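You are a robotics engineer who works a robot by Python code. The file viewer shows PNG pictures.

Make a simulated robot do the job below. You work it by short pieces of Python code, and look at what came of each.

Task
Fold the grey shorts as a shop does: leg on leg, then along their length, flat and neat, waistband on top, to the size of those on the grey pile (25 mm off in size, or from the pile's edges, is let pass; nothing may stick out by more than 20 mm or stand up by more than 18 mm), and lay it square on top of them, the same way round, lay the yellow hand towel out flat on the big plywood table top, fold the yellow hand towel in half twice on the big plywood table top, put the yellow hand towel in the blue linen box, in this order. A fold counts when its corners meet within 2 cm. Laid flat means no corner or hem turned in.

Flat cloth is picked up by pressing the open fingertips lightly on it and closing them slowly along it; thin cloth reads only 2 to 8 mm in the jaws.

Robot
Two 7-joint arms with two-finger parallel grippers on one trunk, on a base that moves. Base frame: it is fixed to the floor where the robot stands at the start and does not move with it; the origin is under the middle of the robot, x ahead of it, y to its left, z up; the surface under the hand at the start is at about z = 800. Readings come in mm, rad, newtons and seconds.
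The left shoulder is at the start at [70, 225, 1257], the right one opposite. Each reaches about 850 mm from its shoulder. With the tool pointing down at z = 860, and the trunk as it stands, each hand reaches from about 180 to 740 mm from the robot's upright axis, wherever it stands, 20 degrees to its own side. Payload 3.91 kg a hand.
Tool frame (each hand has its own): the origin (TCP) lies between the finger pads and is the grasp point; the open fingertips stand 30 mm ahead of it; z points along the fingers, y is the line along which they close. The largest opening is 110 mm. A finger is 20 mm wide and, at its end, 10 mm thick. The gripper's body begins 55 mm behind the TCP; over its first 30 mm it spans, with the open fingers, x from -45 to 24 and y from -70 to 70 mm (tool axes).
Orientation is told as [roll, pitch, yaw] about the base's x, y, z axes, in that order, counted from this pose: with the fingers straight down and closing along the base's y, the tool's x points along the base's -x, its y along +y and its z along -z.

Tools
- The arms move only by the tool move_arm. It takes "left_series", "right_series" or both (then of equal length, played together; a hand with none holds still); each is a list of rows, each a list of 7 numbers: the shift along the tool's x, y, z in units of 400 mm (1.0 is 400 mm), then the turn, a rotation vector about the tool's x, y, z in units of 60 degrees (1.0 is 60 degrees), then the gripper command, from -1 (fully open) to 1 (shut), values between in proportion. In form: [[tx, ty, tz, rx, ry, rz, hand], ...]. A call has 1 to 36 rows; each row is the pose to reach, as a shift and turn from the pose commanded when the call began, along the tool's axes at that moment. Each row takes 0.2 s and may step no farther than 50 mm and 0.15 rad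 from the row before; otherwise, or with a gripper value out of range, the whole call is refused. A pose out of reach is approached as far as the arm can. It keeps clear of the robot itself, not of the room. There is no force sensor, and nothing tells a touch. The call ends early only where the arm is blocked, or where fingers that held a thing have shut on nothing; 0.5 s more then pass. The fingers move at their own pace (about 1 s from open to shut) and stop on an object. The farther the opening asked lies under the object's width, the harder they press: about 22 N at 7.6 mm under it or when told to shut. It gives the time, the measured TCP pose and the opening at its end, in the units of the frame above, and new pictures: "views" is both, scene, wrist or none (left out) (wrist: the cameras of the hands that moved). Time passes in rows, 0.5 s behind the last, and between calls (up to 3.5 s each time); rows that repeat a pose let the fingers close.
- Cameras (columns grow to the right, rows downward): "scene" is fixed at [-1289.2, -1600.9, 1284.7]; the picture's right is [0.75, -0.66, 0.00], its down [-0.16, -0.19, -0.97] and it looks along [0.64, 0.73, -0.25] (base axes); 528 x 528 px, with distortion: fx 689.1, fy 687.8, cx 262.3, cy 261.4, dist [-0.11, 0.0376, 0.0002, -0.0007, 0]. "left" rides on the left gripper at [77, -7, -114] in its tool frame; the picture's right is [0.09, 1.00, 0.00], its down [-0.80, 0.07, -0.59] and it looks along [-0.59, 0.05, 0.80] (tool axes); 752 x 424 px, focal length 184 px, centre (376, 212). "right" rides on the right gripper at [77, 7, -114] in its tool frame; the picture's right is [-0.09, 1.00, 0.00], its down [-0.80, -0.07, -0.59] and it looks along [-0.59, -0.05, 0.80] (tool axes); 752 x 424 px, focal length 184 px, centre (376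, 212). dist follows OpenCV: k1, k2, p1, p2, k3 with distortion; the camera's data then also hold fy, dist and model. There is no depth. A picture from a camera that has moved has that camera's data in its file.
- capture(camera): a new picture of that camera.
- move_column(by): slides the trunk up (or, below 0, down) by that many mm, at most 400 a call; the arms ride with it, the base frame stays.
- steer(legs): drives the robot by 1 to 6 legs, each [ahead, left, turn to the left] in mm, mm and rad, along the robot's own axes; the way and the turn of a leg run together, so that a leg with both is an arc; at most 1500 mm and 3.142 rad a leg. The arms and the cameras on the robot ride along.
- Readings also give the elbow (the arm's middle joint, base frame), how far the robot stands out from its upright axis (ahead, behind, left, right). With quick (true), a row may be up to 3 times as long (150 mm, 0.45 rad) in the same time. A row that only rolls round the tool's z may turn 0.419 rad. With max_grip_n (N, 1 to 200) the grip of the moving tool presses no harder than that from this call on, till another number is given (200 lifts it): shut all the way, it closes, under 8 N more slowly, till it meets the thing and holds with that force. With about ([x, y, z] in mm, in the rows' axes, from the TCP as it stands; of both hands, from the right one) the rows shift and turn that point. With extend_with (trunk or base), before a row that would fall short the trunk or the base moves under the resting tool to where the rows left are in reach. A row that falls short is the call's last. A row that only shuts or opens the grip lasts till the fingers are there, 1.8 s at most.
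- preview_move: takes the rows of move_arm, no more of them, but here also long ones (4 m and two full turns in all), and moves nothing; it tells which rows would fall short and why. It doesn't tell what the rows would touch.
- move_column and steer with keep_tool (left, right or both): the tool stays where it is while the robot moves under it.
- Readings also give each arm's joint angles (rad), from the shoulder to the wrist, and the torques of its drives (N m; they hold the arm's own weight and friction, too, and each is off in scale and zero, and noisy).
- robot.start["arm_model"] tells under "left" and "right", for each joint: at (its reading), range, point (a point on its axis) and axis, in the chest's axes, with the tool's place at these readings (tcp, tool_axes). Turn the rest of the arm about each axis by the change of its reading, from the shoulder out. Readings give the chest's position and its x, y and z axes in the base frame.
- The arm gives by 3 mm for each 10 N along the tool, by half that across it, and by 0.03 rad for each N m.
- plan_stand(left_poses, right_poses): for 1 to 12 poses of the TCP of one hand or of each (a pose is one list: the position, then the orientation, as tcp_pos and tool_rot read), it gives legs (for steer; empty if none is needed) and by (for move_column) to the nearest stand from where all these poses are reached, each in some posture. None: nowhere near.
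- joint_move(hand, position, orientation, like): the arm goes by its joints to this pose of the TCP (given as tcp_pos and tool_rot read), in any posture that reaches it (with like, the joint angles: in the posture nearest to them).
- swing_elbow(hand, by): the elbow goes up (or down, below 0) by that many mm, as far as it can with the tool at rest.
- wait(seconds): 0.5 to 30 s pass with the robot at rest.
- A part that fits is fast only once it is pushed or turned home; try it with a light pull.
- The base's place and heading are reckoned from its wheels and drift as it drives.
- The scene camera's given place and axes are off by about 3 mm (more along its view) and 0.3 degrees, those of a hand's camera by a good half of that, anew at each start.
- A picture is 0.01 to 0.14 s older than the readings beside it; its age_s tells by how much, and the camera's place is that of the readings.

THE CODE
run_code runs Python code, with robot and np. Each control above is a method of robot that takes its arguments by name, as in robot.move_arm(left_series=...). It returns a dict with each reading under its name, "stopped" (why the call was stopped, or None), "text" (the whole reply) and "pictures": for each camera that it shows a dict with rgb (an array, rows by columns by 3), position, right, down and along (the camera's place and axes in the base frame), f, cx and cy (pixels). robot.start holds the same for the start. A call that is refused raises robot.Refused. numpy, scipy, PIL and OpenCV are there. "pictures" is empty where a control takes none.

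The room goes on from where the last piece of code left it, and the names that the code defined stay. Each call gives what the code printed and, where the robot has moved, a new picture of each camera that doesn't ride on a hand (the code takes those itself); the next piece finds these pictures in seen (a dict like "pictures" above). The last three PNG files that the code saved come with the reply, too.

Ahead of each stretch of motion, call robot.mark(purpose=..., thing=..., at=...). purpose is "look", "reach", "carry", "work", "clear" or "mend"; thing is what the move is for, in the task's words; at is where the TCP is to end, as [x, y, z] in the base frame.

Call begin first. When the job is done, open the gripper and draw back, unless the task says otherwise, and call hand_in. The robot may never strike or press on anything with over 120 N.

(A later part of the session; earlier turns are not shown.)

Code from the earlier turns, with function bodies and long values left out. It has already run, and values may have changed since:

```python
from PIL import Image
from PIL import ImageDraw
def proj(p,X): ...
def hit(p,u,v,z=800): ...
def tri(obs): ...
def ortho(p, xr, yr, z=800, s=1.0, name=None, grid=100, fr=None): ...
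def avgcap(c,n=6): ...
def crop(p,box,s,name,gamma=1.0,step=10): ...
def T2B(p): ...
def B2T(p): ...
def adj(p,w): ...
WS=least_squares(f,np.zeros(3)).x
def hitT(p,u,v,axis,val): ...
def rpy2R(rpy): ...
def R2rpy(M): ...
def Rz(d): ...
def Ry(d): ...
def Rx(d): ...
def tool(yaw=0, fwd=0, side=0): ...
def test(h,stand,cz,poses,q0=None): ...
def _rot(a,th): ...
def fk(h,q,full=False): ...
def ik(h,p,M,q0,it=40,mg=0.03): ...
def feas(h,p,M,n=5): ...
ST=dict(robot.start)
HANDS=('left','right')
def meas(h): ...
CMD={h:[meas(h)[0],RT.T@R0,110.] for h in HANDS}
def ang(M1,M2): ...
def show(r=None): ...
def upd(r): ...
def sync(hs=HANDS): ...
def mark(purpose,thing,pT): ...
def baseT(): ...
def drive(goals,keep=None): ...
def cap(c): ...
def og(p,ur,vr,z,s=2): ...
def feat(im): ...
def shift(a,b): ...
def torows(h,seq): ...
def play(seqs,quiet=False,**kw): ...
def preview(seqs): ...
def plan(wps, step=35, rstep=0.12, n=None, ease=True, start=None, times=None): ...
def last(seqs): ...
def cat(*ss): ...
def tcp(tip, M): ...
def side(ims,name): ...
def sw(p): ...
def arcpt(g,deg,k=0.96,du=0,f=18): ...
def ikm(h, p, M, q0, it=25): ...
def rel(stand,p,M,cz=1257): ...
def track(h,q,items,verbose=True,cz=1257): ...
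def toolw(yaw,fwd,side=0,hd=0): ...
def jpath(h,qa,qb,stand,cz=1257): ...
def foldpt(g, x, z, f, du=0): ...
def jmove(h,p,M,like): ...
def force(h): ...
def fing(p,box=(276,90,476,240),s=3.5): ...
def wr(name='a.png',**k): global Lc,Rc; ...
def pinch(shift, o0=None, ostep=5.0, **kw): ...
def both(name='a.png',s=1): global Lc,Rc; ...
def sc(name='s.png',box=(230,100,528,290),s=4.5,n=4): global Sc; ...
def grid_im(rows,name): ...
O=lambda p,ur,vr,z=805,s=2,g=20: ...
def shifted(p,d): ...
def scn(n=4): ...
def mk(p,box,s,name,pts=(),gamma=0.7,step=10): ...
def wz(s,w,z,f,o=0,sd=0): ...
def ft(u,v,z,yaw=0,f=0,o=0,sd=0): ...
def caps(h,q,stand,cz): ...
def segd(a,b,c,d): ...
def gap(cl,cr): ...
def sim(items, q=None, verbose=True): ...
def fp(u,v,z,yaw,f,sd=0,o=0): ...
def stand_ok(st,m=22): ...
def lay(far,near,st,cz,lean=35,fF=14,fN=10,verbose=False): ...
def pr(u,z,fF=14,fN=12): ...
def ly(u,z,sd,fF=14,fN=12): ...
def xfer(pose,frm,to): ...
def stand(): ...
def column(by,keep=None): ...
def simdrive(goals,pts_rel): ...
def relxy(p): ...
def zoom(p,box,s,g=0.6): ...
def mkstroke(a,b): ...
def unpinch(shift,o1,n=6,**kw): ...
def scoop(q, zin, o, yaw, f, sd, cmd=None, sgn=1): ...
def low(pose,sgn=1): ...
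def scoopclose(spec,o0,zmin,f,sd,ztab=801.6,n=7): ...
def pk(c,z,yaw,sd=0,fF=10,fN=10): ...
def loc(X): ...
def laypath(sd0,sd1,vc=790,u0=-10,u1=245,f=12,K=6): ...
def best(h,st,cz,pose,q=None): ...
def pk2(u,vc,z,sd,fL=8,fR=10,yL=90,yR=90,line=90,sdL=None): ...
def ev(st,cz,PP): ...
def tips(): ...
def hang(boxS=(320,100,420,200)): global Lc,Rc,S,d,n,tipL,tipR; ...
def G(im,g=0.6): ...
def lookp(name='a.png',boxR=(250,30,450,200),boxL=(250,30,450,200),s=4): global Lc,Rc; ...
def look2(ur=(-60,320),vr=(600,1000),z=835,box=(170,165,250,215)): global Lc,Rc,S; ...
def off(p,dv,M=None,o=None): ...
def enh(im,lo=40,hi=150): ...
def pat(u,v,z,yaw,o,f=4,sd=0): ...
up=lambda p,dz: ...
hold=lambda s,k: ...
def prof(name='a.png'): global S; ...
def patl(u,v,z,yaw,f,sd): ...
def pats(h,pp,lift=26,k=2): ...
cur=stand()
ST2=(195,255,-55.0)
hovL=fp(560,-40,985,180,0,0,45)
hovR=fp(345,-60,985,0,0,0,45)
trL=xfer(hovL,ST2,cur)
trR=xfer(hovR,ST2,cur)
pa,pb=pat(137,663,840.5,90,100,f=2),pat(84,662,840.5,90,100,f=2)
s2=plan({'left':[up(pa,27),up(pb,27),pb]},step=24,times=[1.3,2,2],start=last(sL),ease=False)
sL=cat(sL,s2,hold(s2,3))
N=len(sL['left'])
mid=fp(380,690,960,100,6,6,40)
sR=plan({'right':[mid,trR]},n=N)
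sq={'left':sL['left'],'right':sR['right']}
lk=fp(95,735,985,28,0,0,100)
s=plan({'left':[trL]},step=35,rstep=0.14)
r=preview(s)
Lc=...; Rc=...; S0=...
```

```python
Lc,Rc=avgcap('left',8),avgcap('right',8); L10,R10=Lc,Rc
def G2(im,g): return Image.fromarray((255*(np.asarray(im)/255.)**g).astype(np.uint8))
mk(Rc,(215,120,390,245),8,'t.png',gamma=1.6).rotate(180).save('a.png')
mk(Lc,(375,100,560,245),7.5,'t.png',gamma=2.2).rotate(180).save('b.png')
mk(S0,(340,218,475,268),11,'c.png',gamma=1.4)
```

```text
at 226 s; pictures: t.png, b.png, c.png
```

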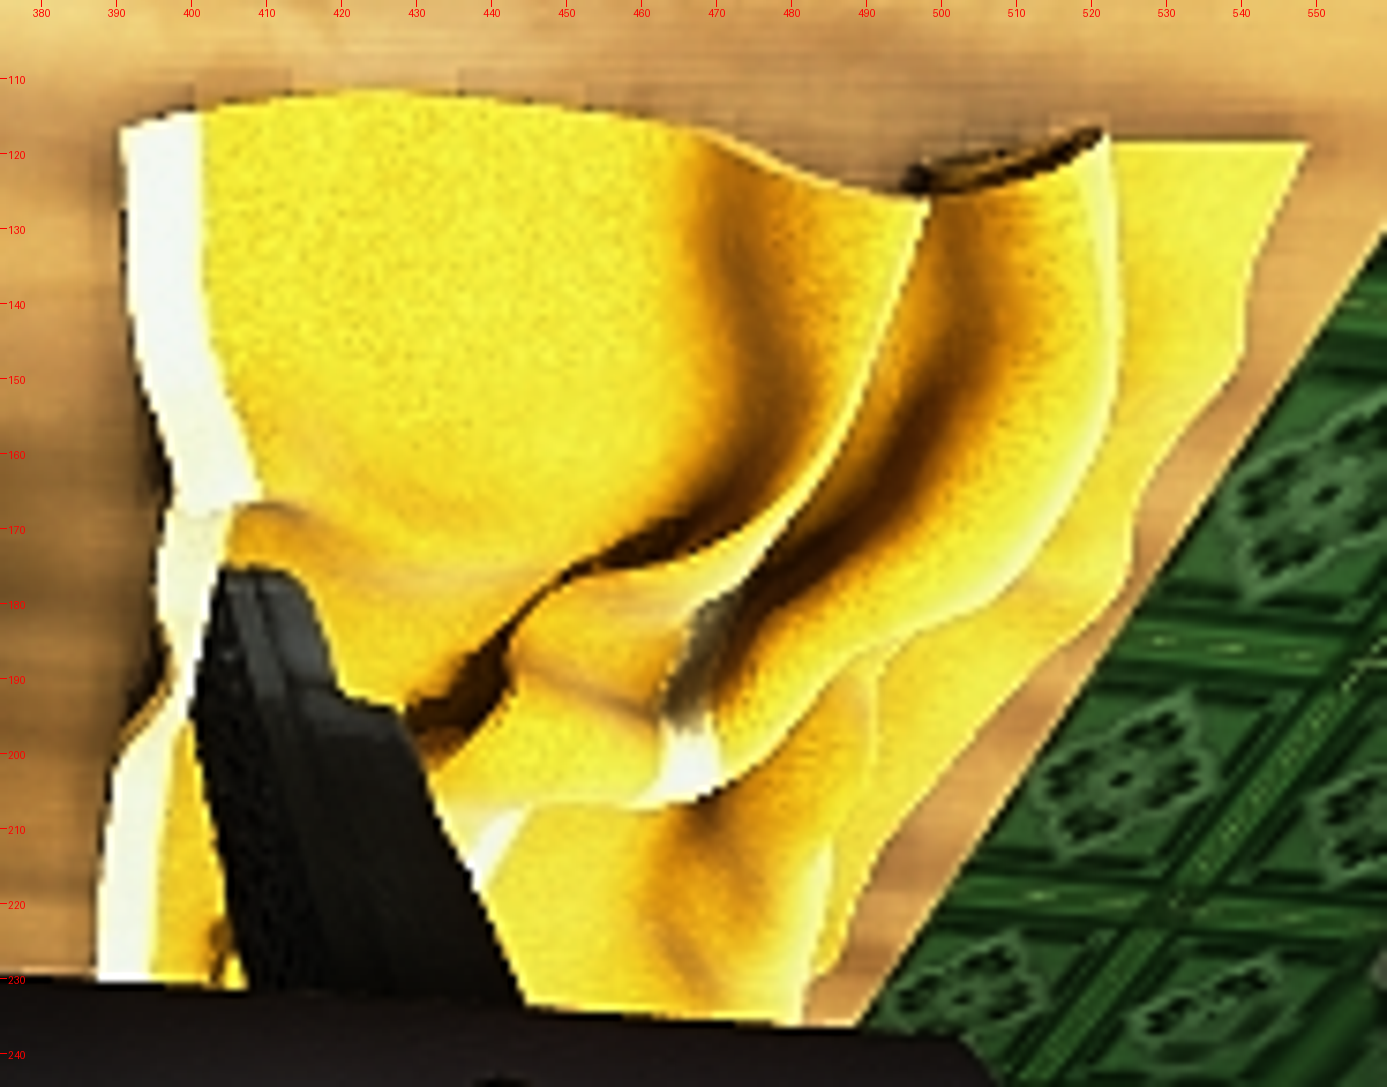

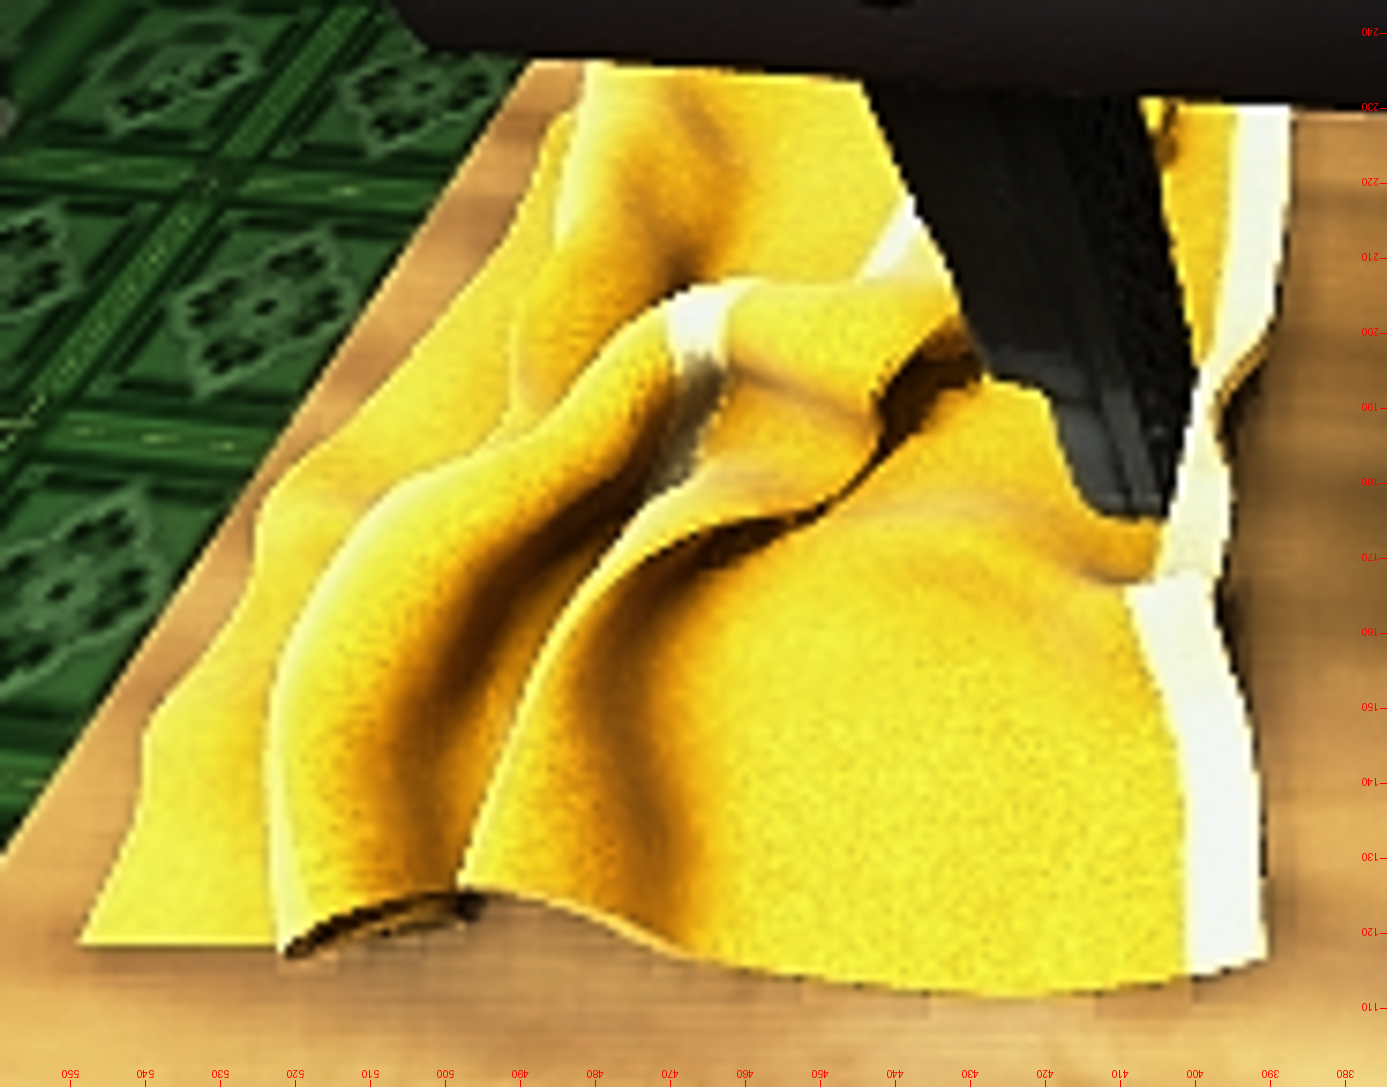

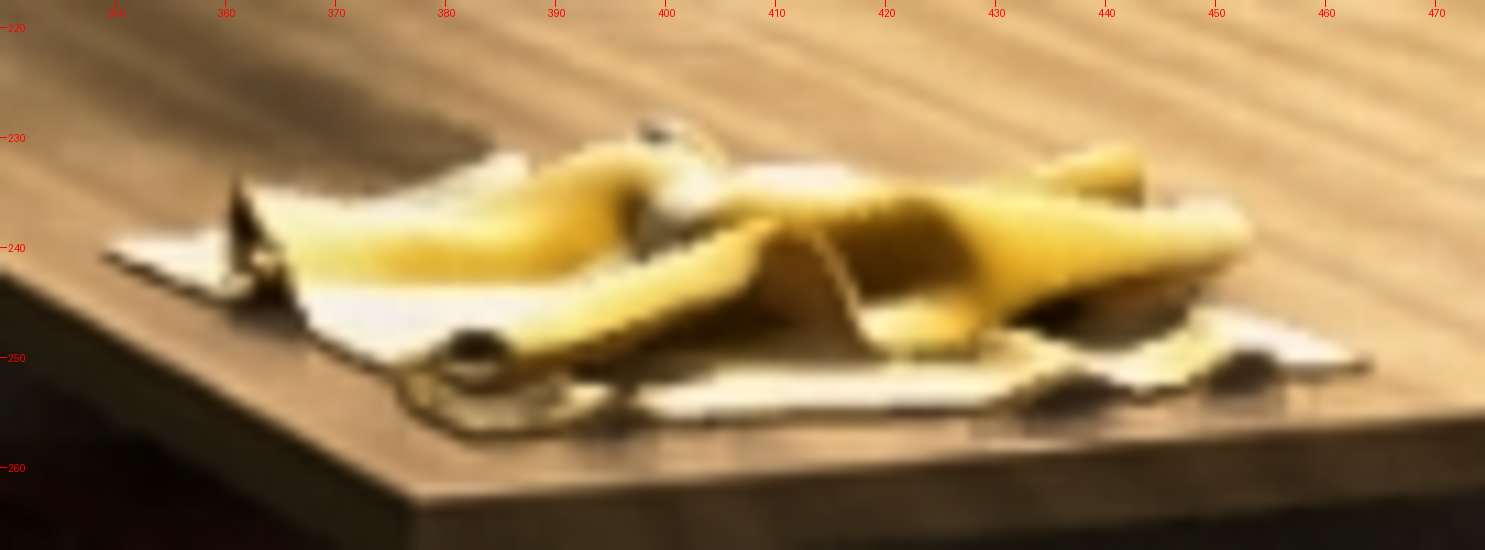

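```python
mk(Rc,(215,120,390,245),8,'t.png',gamma=1.5).rotate(180).save('t.png')
side([G2(O(Lc,(520,640),(-140,-20),z=802,s=6,g=10),1.6),G2(O(Rc,(320,440),(-170,-50),z=802,s=6,g=10),1.3)],'a.png')
```

```text
at 226 s; pictures: t.png, a.png
```

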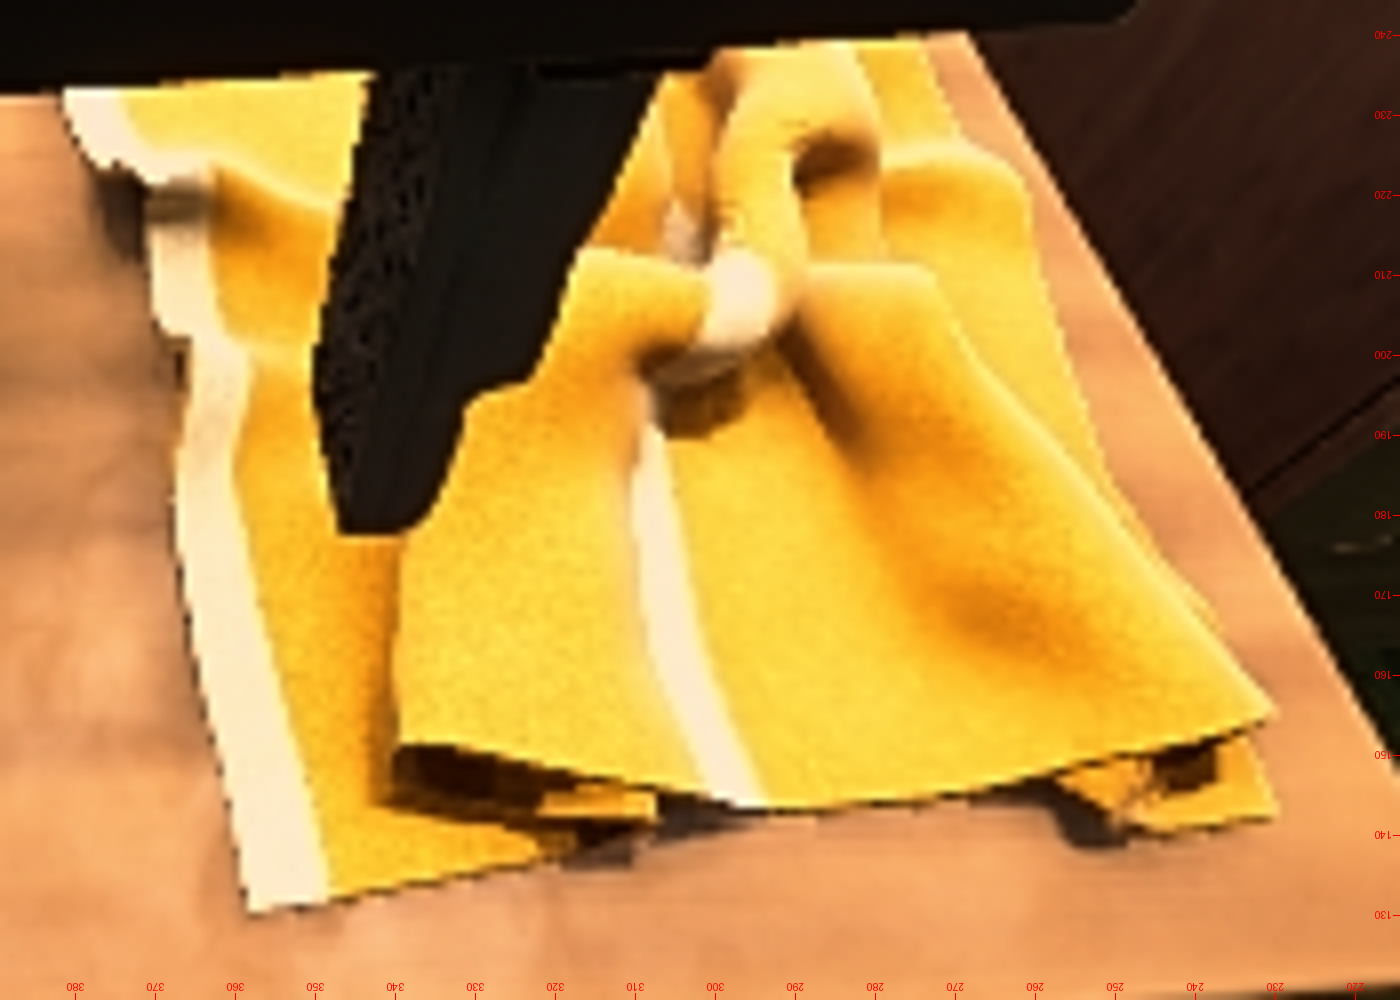

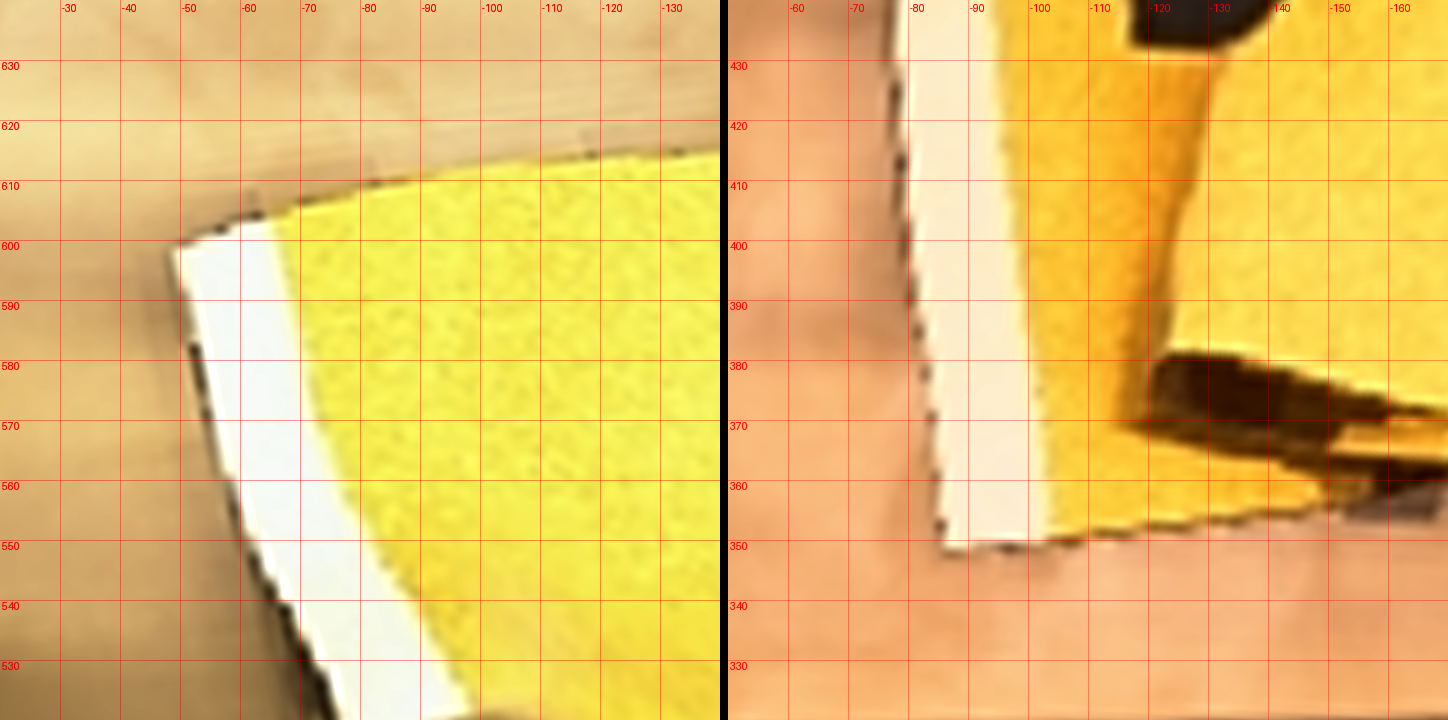

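```python
sync()
print(ST['trunk travel left (down, up)'])
gL=ft(577.4,-76.8,803,194.3,0,30); gR=ft(380.3,-103.9,803,6,0,29)
hL=off(gL,[0,0,24]); hR=off(gR,[-1,11,24])
s=plan({'left':[off(gL,[0,6,70]),hL],'right':[off(gR,[-3,16,70]),hR]},step=32); r=preview(s)
if 'every row' in r['text']:
    mark('reach','yellow hand towel',gR[0]); play(s)
    Lc,Rc=avgcap('left',4),avgcap('right',4)
    def dots(im,ur,vr,s,pts,col=(0,0,255)):
        d=ImageDraw.Draw(im)
        for p in pts: x,y=(vr[1]-p[1])*s,(ur[1]-p[0])*s; d.ellipse([x-3,y-3,x+3,y+3],outline=col)
        return im
    def foot(p):
        P,M,o=p; t=P+30*M[:,2]; return [t+M[:,0]*a+M[:,1]*b for a in (-10,10) for b in (-o/2-10,-o/2,o/2,o/2+10)]
    side([dots(G2(O(Lc,(520,640),(-140,-20),z=802.5,s=6,g=10),1.6),(520,640),(-140,-20),6,foot(gL)),dots(G2(O(Rc,(320,440),(-170,-50),z=802.5,s=6,g=10),1.3),(320,440),(-170,-50),6,foot(gR))],'a.png')
    side([mk(p,(276,60,476,230),3.8,'t.png',gamma=1.4).rotate(180) for p in (Lc,Rc)],'b.png')
```

```text
[-828.0, 112.0]
preview: every row is in reach
t 228.4 stopped: None | base T [194.1 248. ] -52.7 chest z 1332.1
  left [577.1 -76.3 857.4] err [-0.3  0.5  0.4] [-0.1 -0.2  0.3] open 29.3 q [ 1.42  0.33 -2.08  1.35 -1.   -0.03  0.65] elb [ 652.  155. 1279.]
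  right [380.4 -92.8 857.1] err [1.1 0.1 0.1] [ 0.2  0.  -0. ] open 29.0 q [ 1.44  0.3  -2.15  1.69 -0.97 -0.19  1.91] elb [ 176. -213. 1285.]
at 228 s; pictures: scene, a.png, t.png, b.png
```

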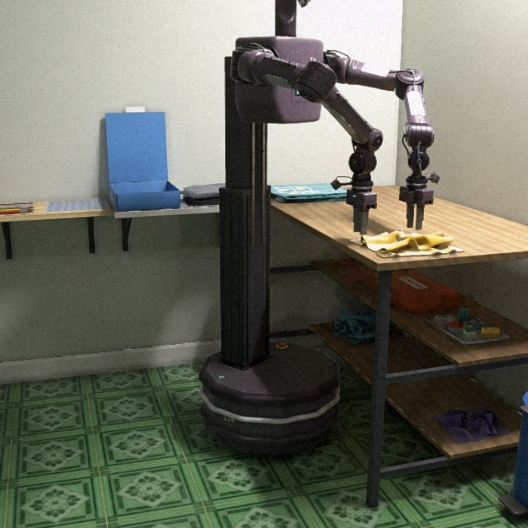

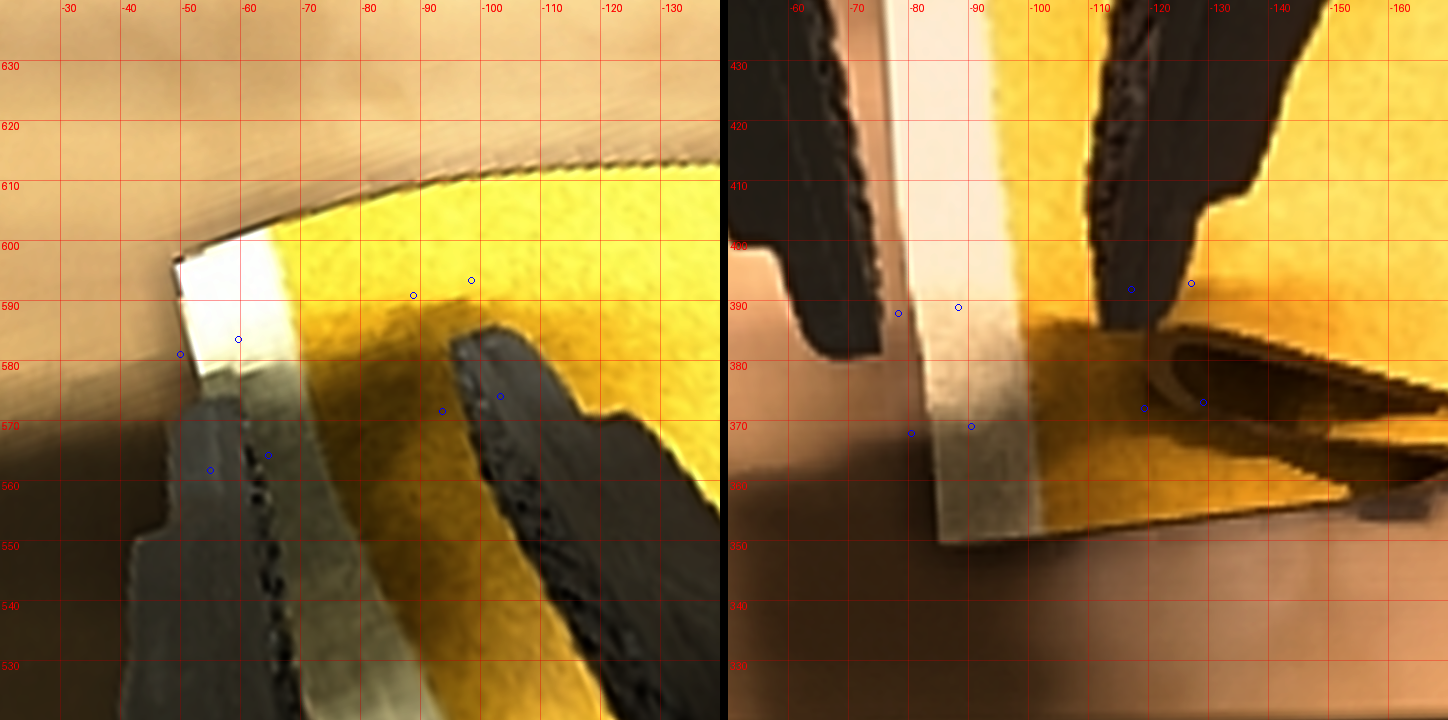

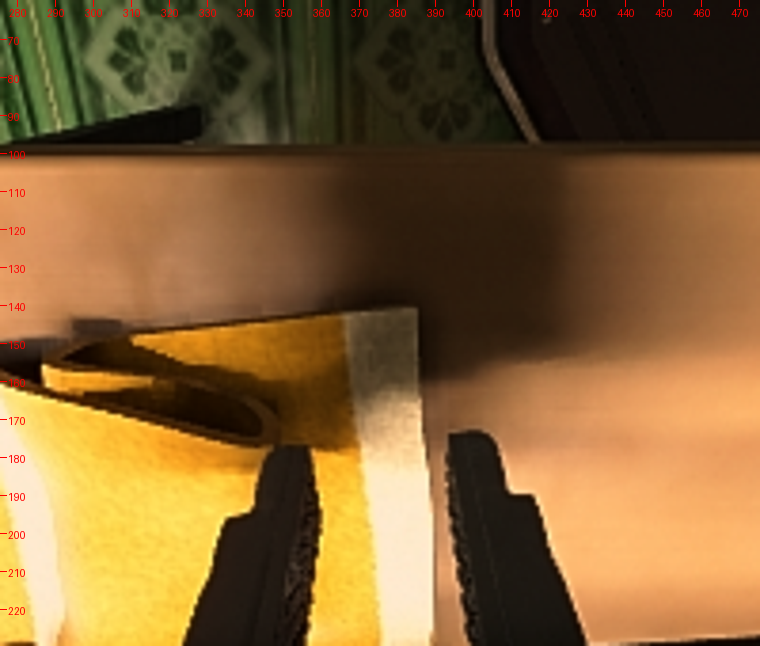

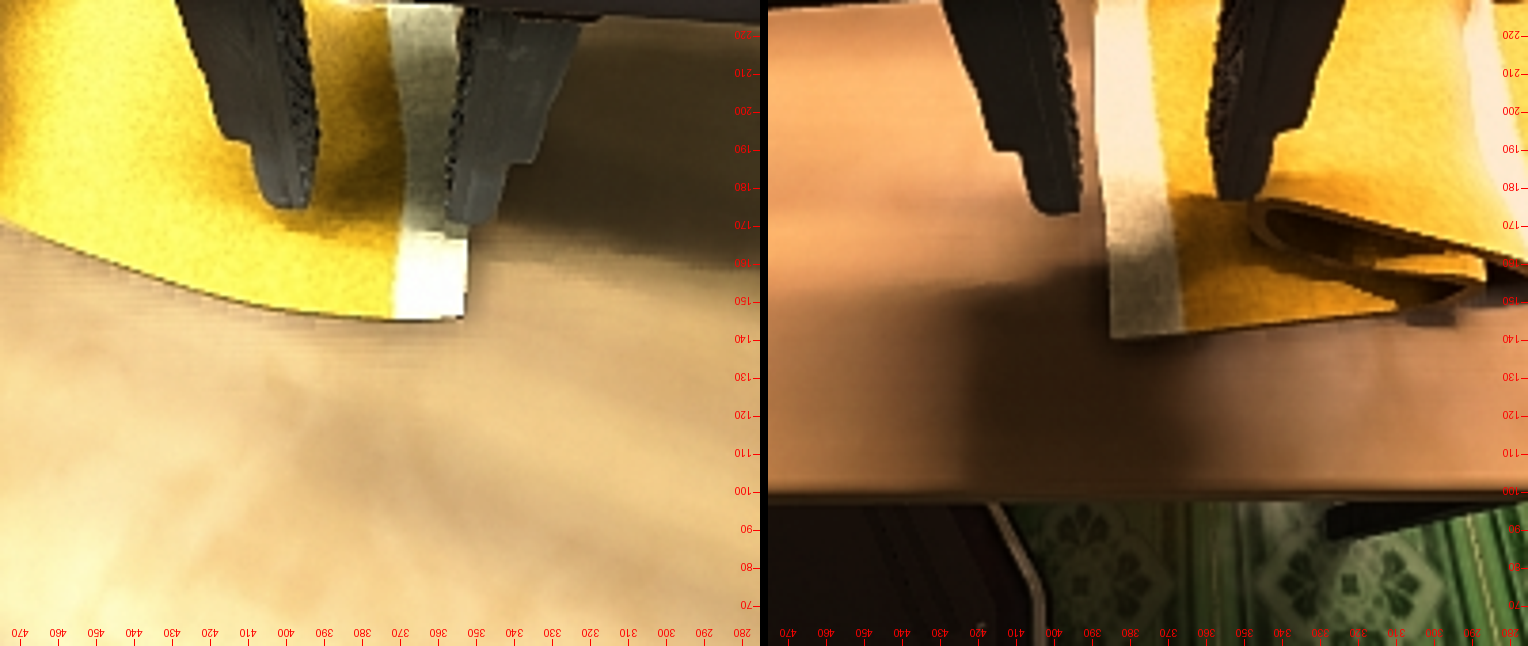

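```python
gL=ft(576,-78,802,194.3,0,30); gR=ft(380.3,-104.5,802,6,0,29)
s=plan({'left':[off(gL,[0,0,10]),off(gL,[0,0,5]),gL],'right':[off(gR,[-1,11,7]),off(gR,[0,0,5]),gR]},times=[2,2,1.5],n=6)
play(s)
Lc,Rc=avgcap('left',3),avgcap('right',3)
side([mk(p,(296,110,456,220),4.8,'t.png',gamma=1.2).rotate(180) for p in (Lc,Rc)],'b.png')
```

```text
t 229.8 stopped: None | base T [194.1 248. ] -52.7 chest z 1332.4
  left [575.3 -77.6 834.1] err [-0.7  0.4  2.1] [-0.2 -0.2  0.3] open 29.3 q [ 1.37  0.3  -2.09  1.27 -0.96 -0.04  0.62] elb [ 645.  150. 1264.]
  right [ 381.4 -104.4  834.7] err [1.1 0.1 2.7] [ 0.   0.  -0.1] open 28.8 q [ 1.4   0.29 -2.17  1.6  -0.93 -0.18  1.85] elb [ 176. -210. 1272.]
at 230 s; pictures: scene, t.png, b.png
```

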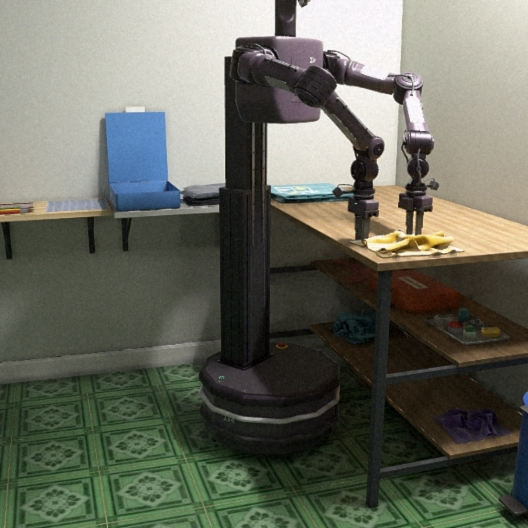

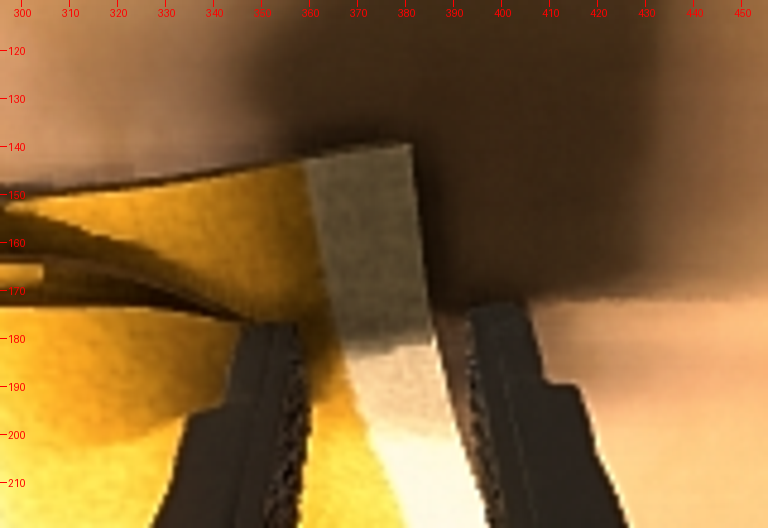

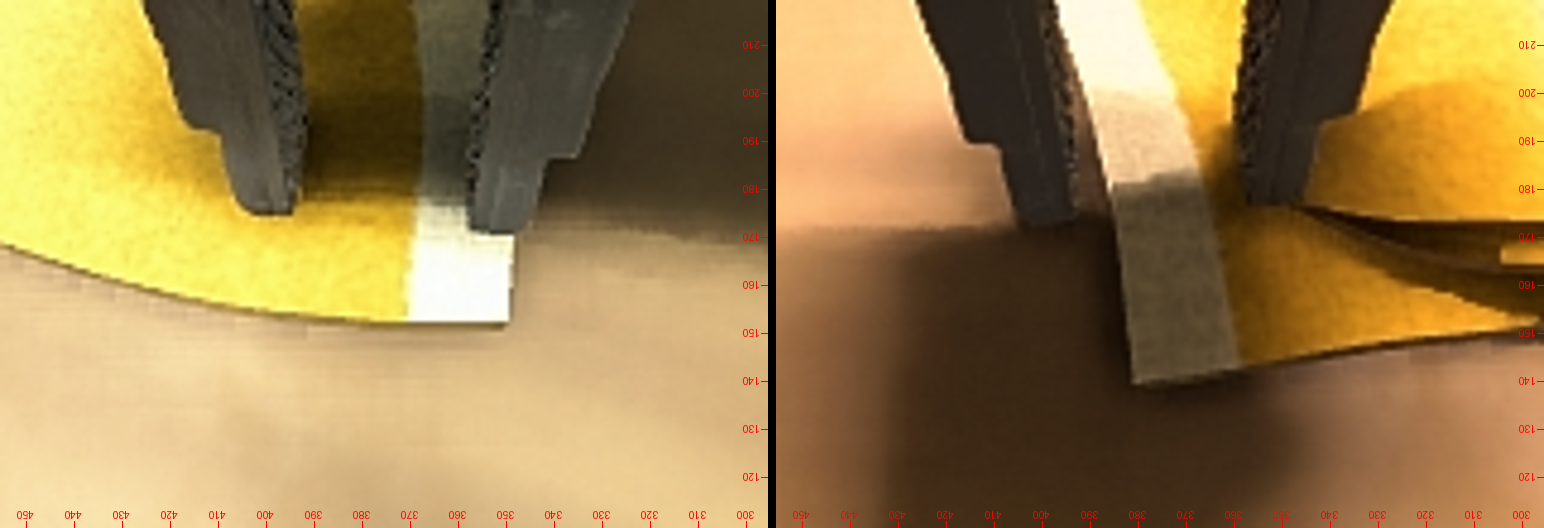

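```python
q=(381.8,-118.9)
pre=[scoop(q,803,29,6,0,-2.3),scoop(q,803,29,6,0,-4.5)]
sr=scoopclose({'right':(q,6,1)},{'right':29},802.8,0,-4.5,ztab=800.0,n=4)['right']
os_=list(np.linspace(30,12,5)[1:])+[0,0,0]
gl=off(gL,[0,0,0.5]); sl=[gl,gl]+[(gl[0],gl[1],o) for o in os_]
play({'left':sl,'right':pre+sr})
s=plan({h:[off(tuple(CMD[h]),[0,4,14]),off(tuple(CMD[h]),[0,22,45])] for h in HANDS},step=14)
mark('work','yellow hand towel',[400,100,835]); play(s)
Lc,Rc=avgcap('left',3),avgcap('right',3)
side([mk(p,(276,90,476,240),3.8,'t.png',gamma=1.0).rotate(180) for p in (Lc,Rc)],'b.png')
S0=adj(avgcap('scene',4),WS); mk(S0,(330,195,475,268),10,'c.png',gamma=1.2)
```

```text
t 232.5 stopped: None | base T [194.1 248. ] -52.7 chest z 1332.2
  left [576.3 -78.8 834.8] err [ 0.3 -0.8  2.3] [0.1 0.3 0.3] open 8.3 q [ 1.37  0.29 -2.09  1.26 -0.97 -0.02  0.62] elb [ 644.  149. 1264.]
  right [ 382.2 -111.1  834. ] err [1.2 0.  1.7] [-0.   0.1  0.1] open 3.5 q [ 1.4   0.27 -2.18  1.61 -0.95 -0.26  1.88] elb [ 182. -207. 1271.]
t 234.1 stopped: None | base T [194.1 248. ] -52.7 chest z 1332.3
  left [575.8 -56.2 877.5] err [-0.2 -0.2  0. ] [0.1 0.3 0.2] open 8.0 q [ 1.45  0.41 -2.05  1.48 -1.04 -0.06  0.68] elb [ 668.  174. 1290.]
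  right [382.1 -88.9 877.5] err [1.1 0.2 0.2] [-0.   0.1  0.1] open 3.4 q [ 1.48  0.28 -2.13  1.75 -1.04 -0.26  2.  ] elb [ 183. -211. 1295.]
at 234 s; pictures: scene, t.png, b.png, c.png
```

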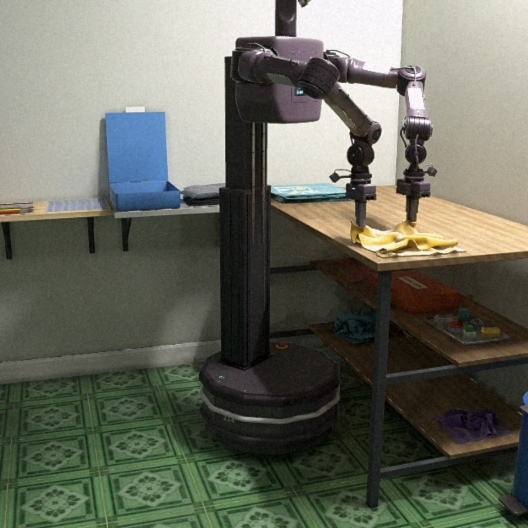

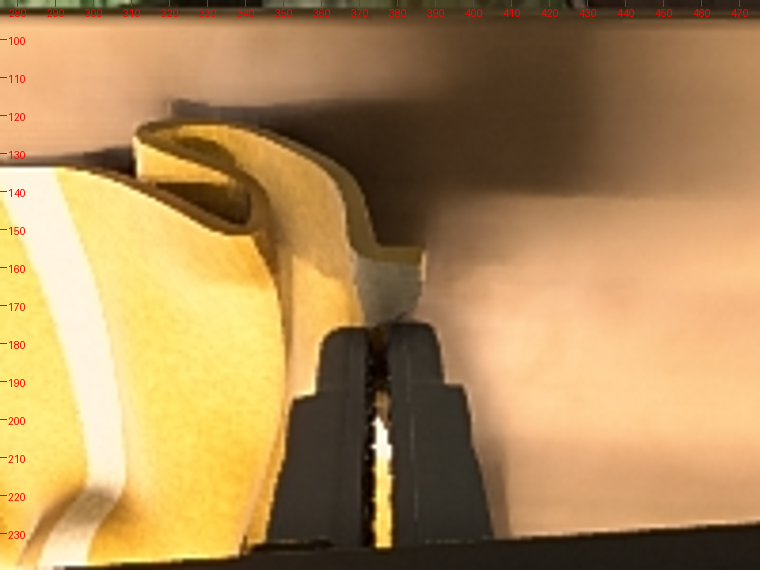

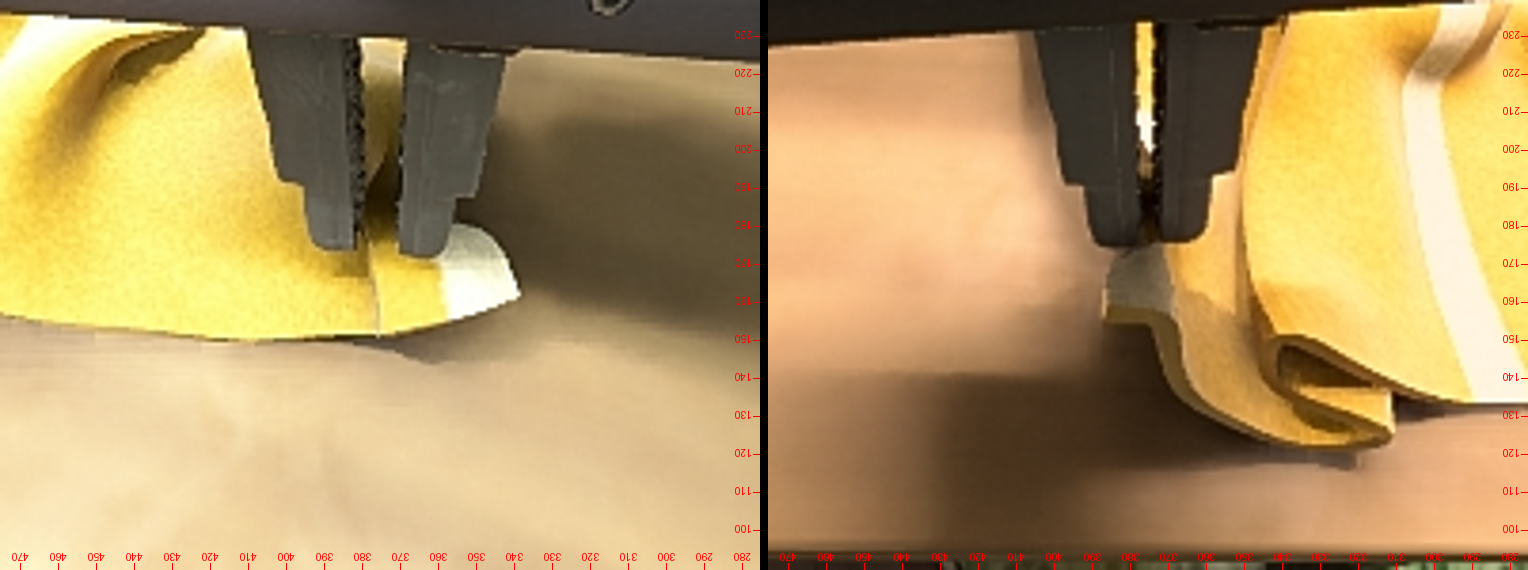

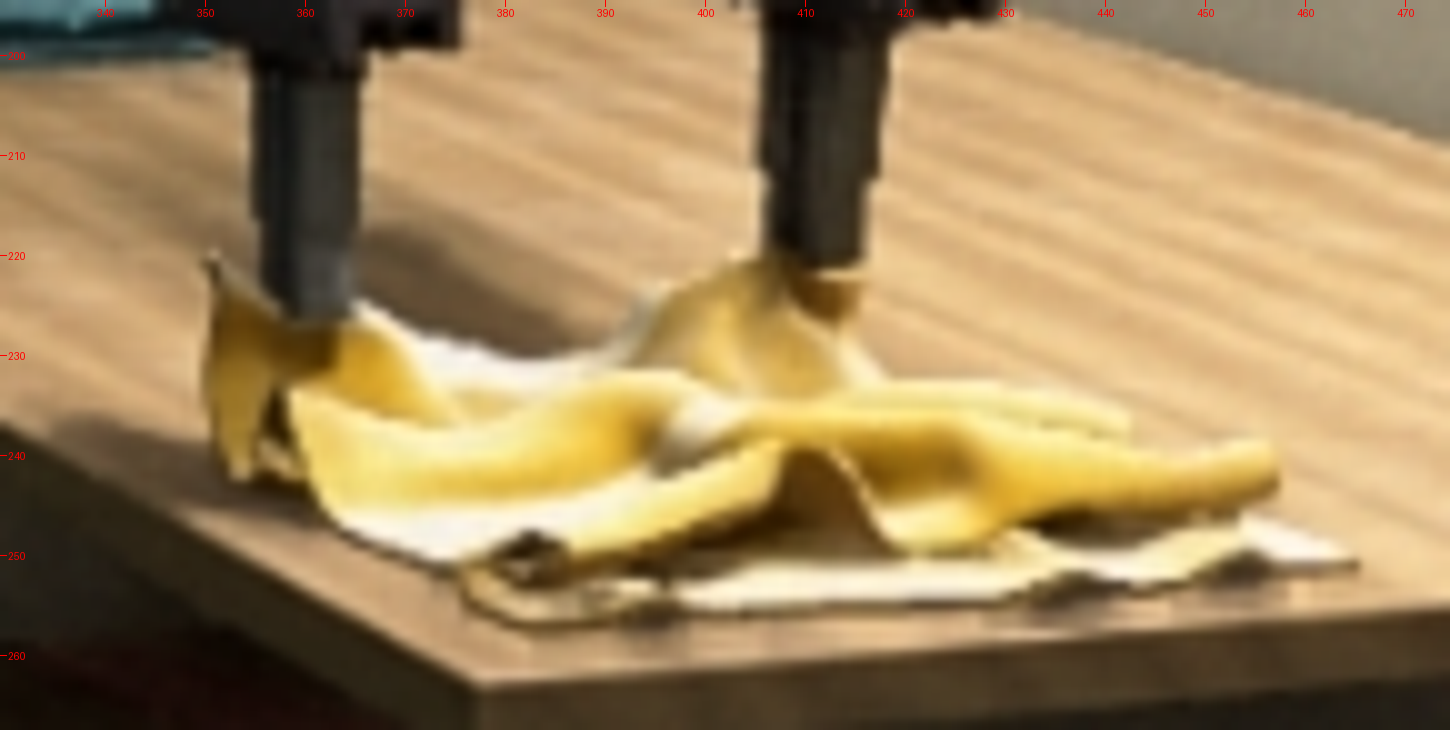

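```python
def two(c,z,psi,half,lean=0,f=0,o=0,dl=(0,0,0),dr=(0,0,0)):
    dd=np.array([np.cos(np.radians(psi)),np.sin(np.radians(psi))]); c=np.array(c,float)
    def t(x): return np.array([x[0]*dd[0]+x[1]*dd[1],x[0]*dd[1]-x[1]*dd[0]])   # (along the line, toward the trailing side)
    return {'left':fp(*(c+half*dd+t(dl)),z+dl[2],psi+180,f,lean,o),'right':fp(*(c-half*dd+t(dr)),z+dr[2],psi,f,-lean,o)}
def path(W,**k): return plan({h:[w[h] for w in W] for h in HANDS},**k)
def chk(sq,st=None,cz=None,k=3,q=None,v=True): return sim([(st or stand(),cz or ST['chest position'][2],{h:sq[h][i] for h in sq}) for i in list(range(0,len(sq['left']),k))+[-1]],q,v)
WL=[two((482,-40),960,14,102,12),two((490,-25),1130,24,106,28),two((500,-40),1325,33,107,45,dr=(0,0,12))]
sq=path(WL,step=40); print(len(sq['left'])); r=preview(sq); res=chk(sq); print(res[:3])
ST3=(190,190,0.0)
cur=stand()
for ln in (45,30):
    WY=[{h:xfer(WL[-1][h],cur,ST3) for h in HANDS},two((860,170),1310,90,110,ln),two((790,170),1220,90,110,ln),two((600,170),1020,90,110,20),two((450,170),860,90,110,5),two((420,170),803,90,110,0)]
    print(sim([(ST3,1332,w) for w in WY],res[3])[:3])
```

```text
15
preview: every row is in reach
   l [ 1.5  0.5 -2.   1.6 -1.  -0.1  0.7] 0.43 r [ 1.5  0.2 -2.1  1.8 -1.1 -0.3  2. ] 0.37 gap 94 wall 589
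   l [ 1.7  0.7 -2.   1.9 -1.  -0.2  0.8] 0.42 r [ 1.8  0.1 -2.1  2.  -1.1 -0.1  2.2] 0.37 gap 102 wall 589
   l [ 2.   1.  -2.   2.3 -1.1 -0.2  1. ] 0.2 r [ 2.3  0.  -2.1  2.2 -1.1  0.1  2.4] 0.29 gap 111 wall 577
   l [ 2.4  1.1 -1.9  2.5 -1.3 -0.   1.2] 0.03 r [ 2.6  0.1 -1.9  2.3 -1.2  0.3  2.3] 0.22 gap 112 wall 526
   l [ 2.7  1.  -2.   2.5 -1.3  0.2  1.3] 0.03 r [ 2.8  0.3 -1.8  2.2 -1.3  0.3  2.1] 0.2 gap 113 wall 500
   l [ 2.8  1.  -1.9  2.4 -1.4  0.2  1.4] 0.07 r [ 2.8  0.3 -1.8  2.2 -1.3  0.3  1.9] 0.15 gap 114 wall 492
(np.float64(0.03), 94, 492)
   l [ 2.8  1.  -1.9  2.4 -1.4  0.2  1.4] 0.07 r [ 2.8  0.3 -1.8  2.2 -1.3  0.3  1.9] 0.15 gap 114 wall 267
   l [ 2.3  0.4 -2.1  1.5 -1.1  0.   1.1] 0.39 r [ 2.3  0.5 -2.   1.5 -1.1 -0.   1.1] 0.37 gap 119 wall 422
   l [ 2.3  0.5 -2.1  1.9 -1.1 -0.2  1.4] 0.38 r [ 2.3  0.6 -2.1  1.9 -1.1 -0.2  1.3] 0.39 gap 120 wall 388
   l [ 2.   0.5 -2.1  2.2 -1.1 -0.2  1.7] 0.3 r [ 2.   0.6 -2.1  2.3 -1.1 -0.3  1.6] 0.25 gap 118 wall 392
   l [ 1.4  0.5 -2.1  2.2 -1.1 -0.6  1.6] 0.36 r [ 1.3  0.6 -2.1  2.2 -1.1 -0.6  1.5] 0.32 gap 120 wall 392
   l [ 1.1  0.5 -2.   2.  -1.1 -0.6  1.4] 0.4 r [ 1.1  0.7 -2.   2.  -1.  -0.7  1.3] 0.42 gap 120 wall 376
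(np.float64(0.07), 114, 267)
   l [ 2.8  1.  -1.9  2.4 -1.4  0.2  1.4] 0.07 r [ 2.8  0.3 -1.8  2.2 -1.3  0.3  1.9] 0.15 gap 114 wall 267
   l [ 2.3  0.2 -2.2  1.2 -1.1  0.5  1. ] 0.33 r [ 2.4  0.3 -2.2  1.2 -1.1  0.4  1. ] 0.33 gap 85 wall 474
   l [ 2.3  0.4 -2.1  1.7 -1.1  0.2  1.3] 0.37 r [ 2.3  0.5 -2.1  1.7 -1.1  0.2  1.2] 0.36 gap 112 wall 415
   l [ 2.   0.5 -2.1  2.2 -1.1 -0.2  1.7] 0.3 r [ 2.   0.6 -2.1  2.3 -1.1 -0.3  1.6] 0.25 gap 118 wall 391
   l [ 1.4  0.5 -2.1  2.2 -1.1 -0.6  1.6] 0.36 r [ 1.3  0.6 -2.1  2.2 -1.1 -0.6  1.5] 0.32 gap 120 wall 392
   l [ 1.1  0.5 -2.   2.  -1.1 -0.6  1.4] 0.4 r [ 1.1  0.7 -2.   2.  -1.  -0.7  1.3] 0.42 gap 120 wall 376
(np.float64(0.07), 85, 267)
at 234 s; pictures: scene
```

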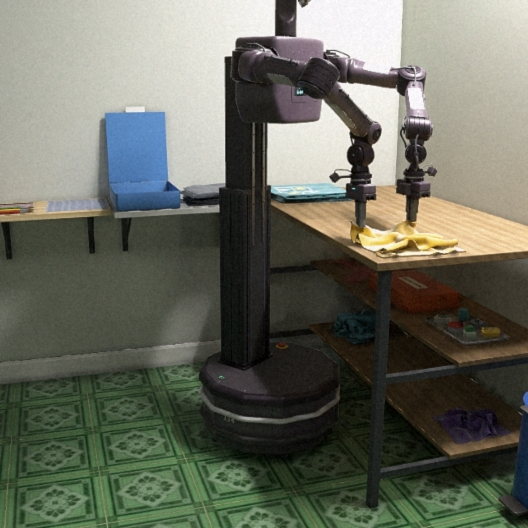

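```python
WL=[two((490,-50),960,14,102,8),two((515,-70),1130,24,105,22),two((545,-105),1325,34,106,35,dr=(0,0,12))]
sq=path(WL,step=36); r=preview(sq); print(chk(sq,v=False)[:3])
if 'every row' in r['text']:
    mark('work','yellow hand towel',WL[-1]['right'][0]); play(sq)
    Lc,Rc=avgcap('left',3),avgcap('right',3)
    side([Image.fromarray(p['rgb']).crop((150,0,602,300)).resize((768,510),Image.BICUBIC).rotate(180) for p in (Lc,Rc)],'b.png')
    S0=adj(avgcap('scene',4),WS); mk(S0,(340,30,500,270),4.5,'c.png',gamma=1.1)
```

```text
preview: every row is in reach
(np.float64(0.21), 94, 553)
t 239.0 stopped: None | base T [194.1 248. ] -52.7 chest z 1332.4
  left [ 622.7  -31.5 1349.4] err [-0.5 -0.  -0.2] [ 0.2  0.2 -0.2] open 2.6 q [ 2.67  0.77 -2.    2.06 -1.31  0.28  1.2 ] elb [ 639.  363. 1532.]
  right [ 447.3 -149.7 1361.3] err [-0.2  0.3 -0.3] [-0.1  0.1 -0.2] open 2.9 q [ 2.69  0.32 -1.93  1.9  -1.28  0.39  1.6 ] elb [  78.  -94. 1590.]
at 240 s; pictures: scene, b.png, c.png
```

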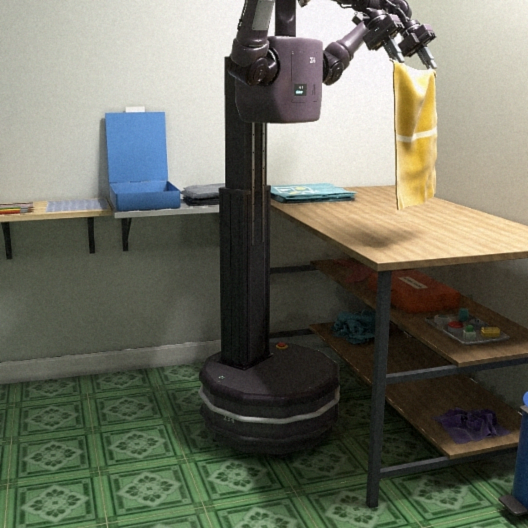

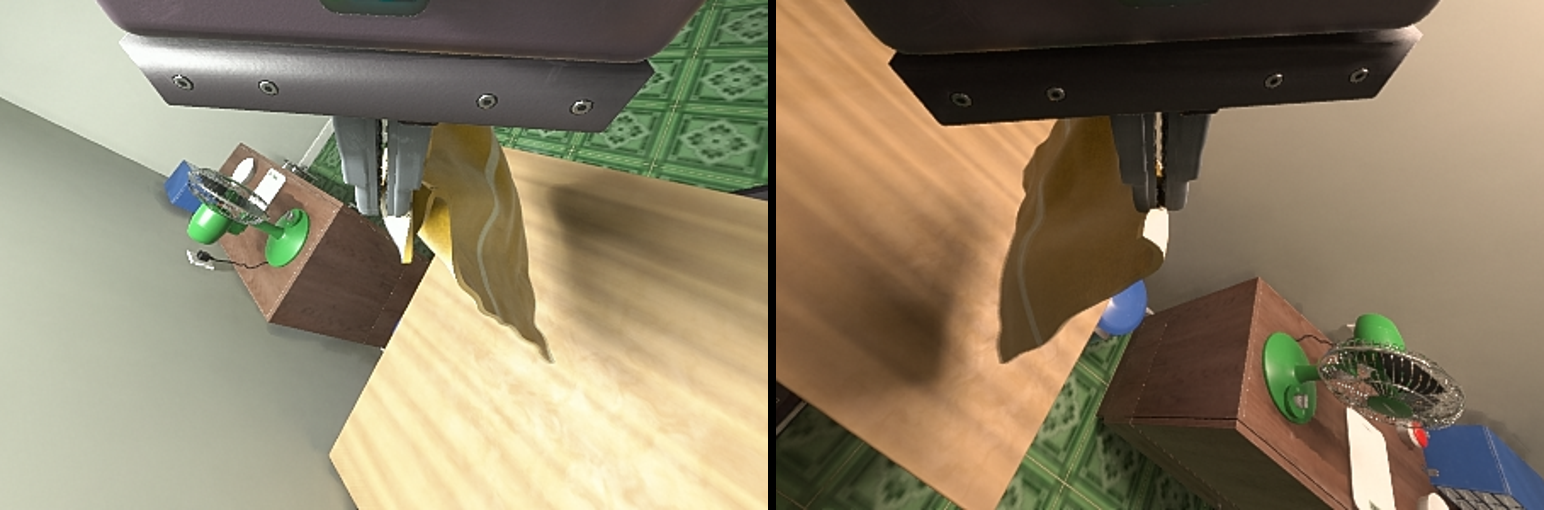

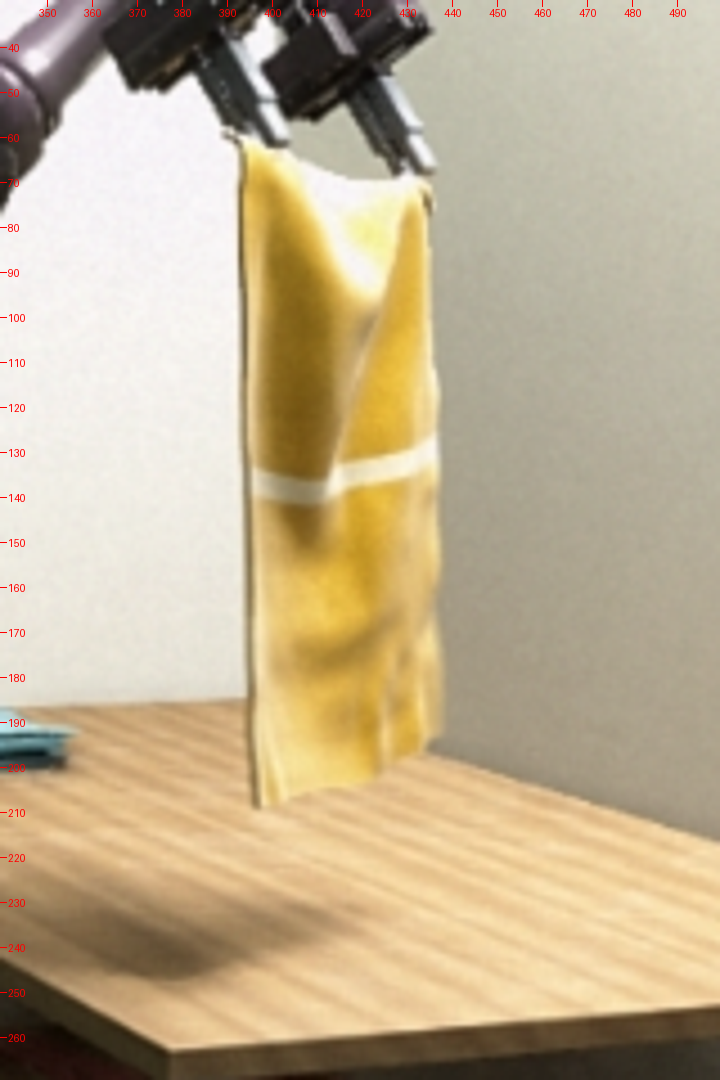

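```python
Lc,Rc=avgcap('left',6),avgcap('right',6)
side([mk(p,(326,130,416,240),8.4,'t.png',gamma=0.7).rotate(180) for p in (Lc,Rc)],'b.png')
S0=adj(avgcap('scene',6),WS); mk(S0,(385,48,445,100),18,'c.png',gamma=1.3)
r=robot.wait(seconds=0.5) if False else None
S=shifted(S0,np.array([20,5,0.]))
tipL,tipR=tips(); print(proj(S,T2B(tipL)),proj(S,T2B(tipR)))
```

```text
[432.87909311  68.56955431] [401.73342489  62.87650421]
at 241 s; pictures: t.png, b.png, c.png
```

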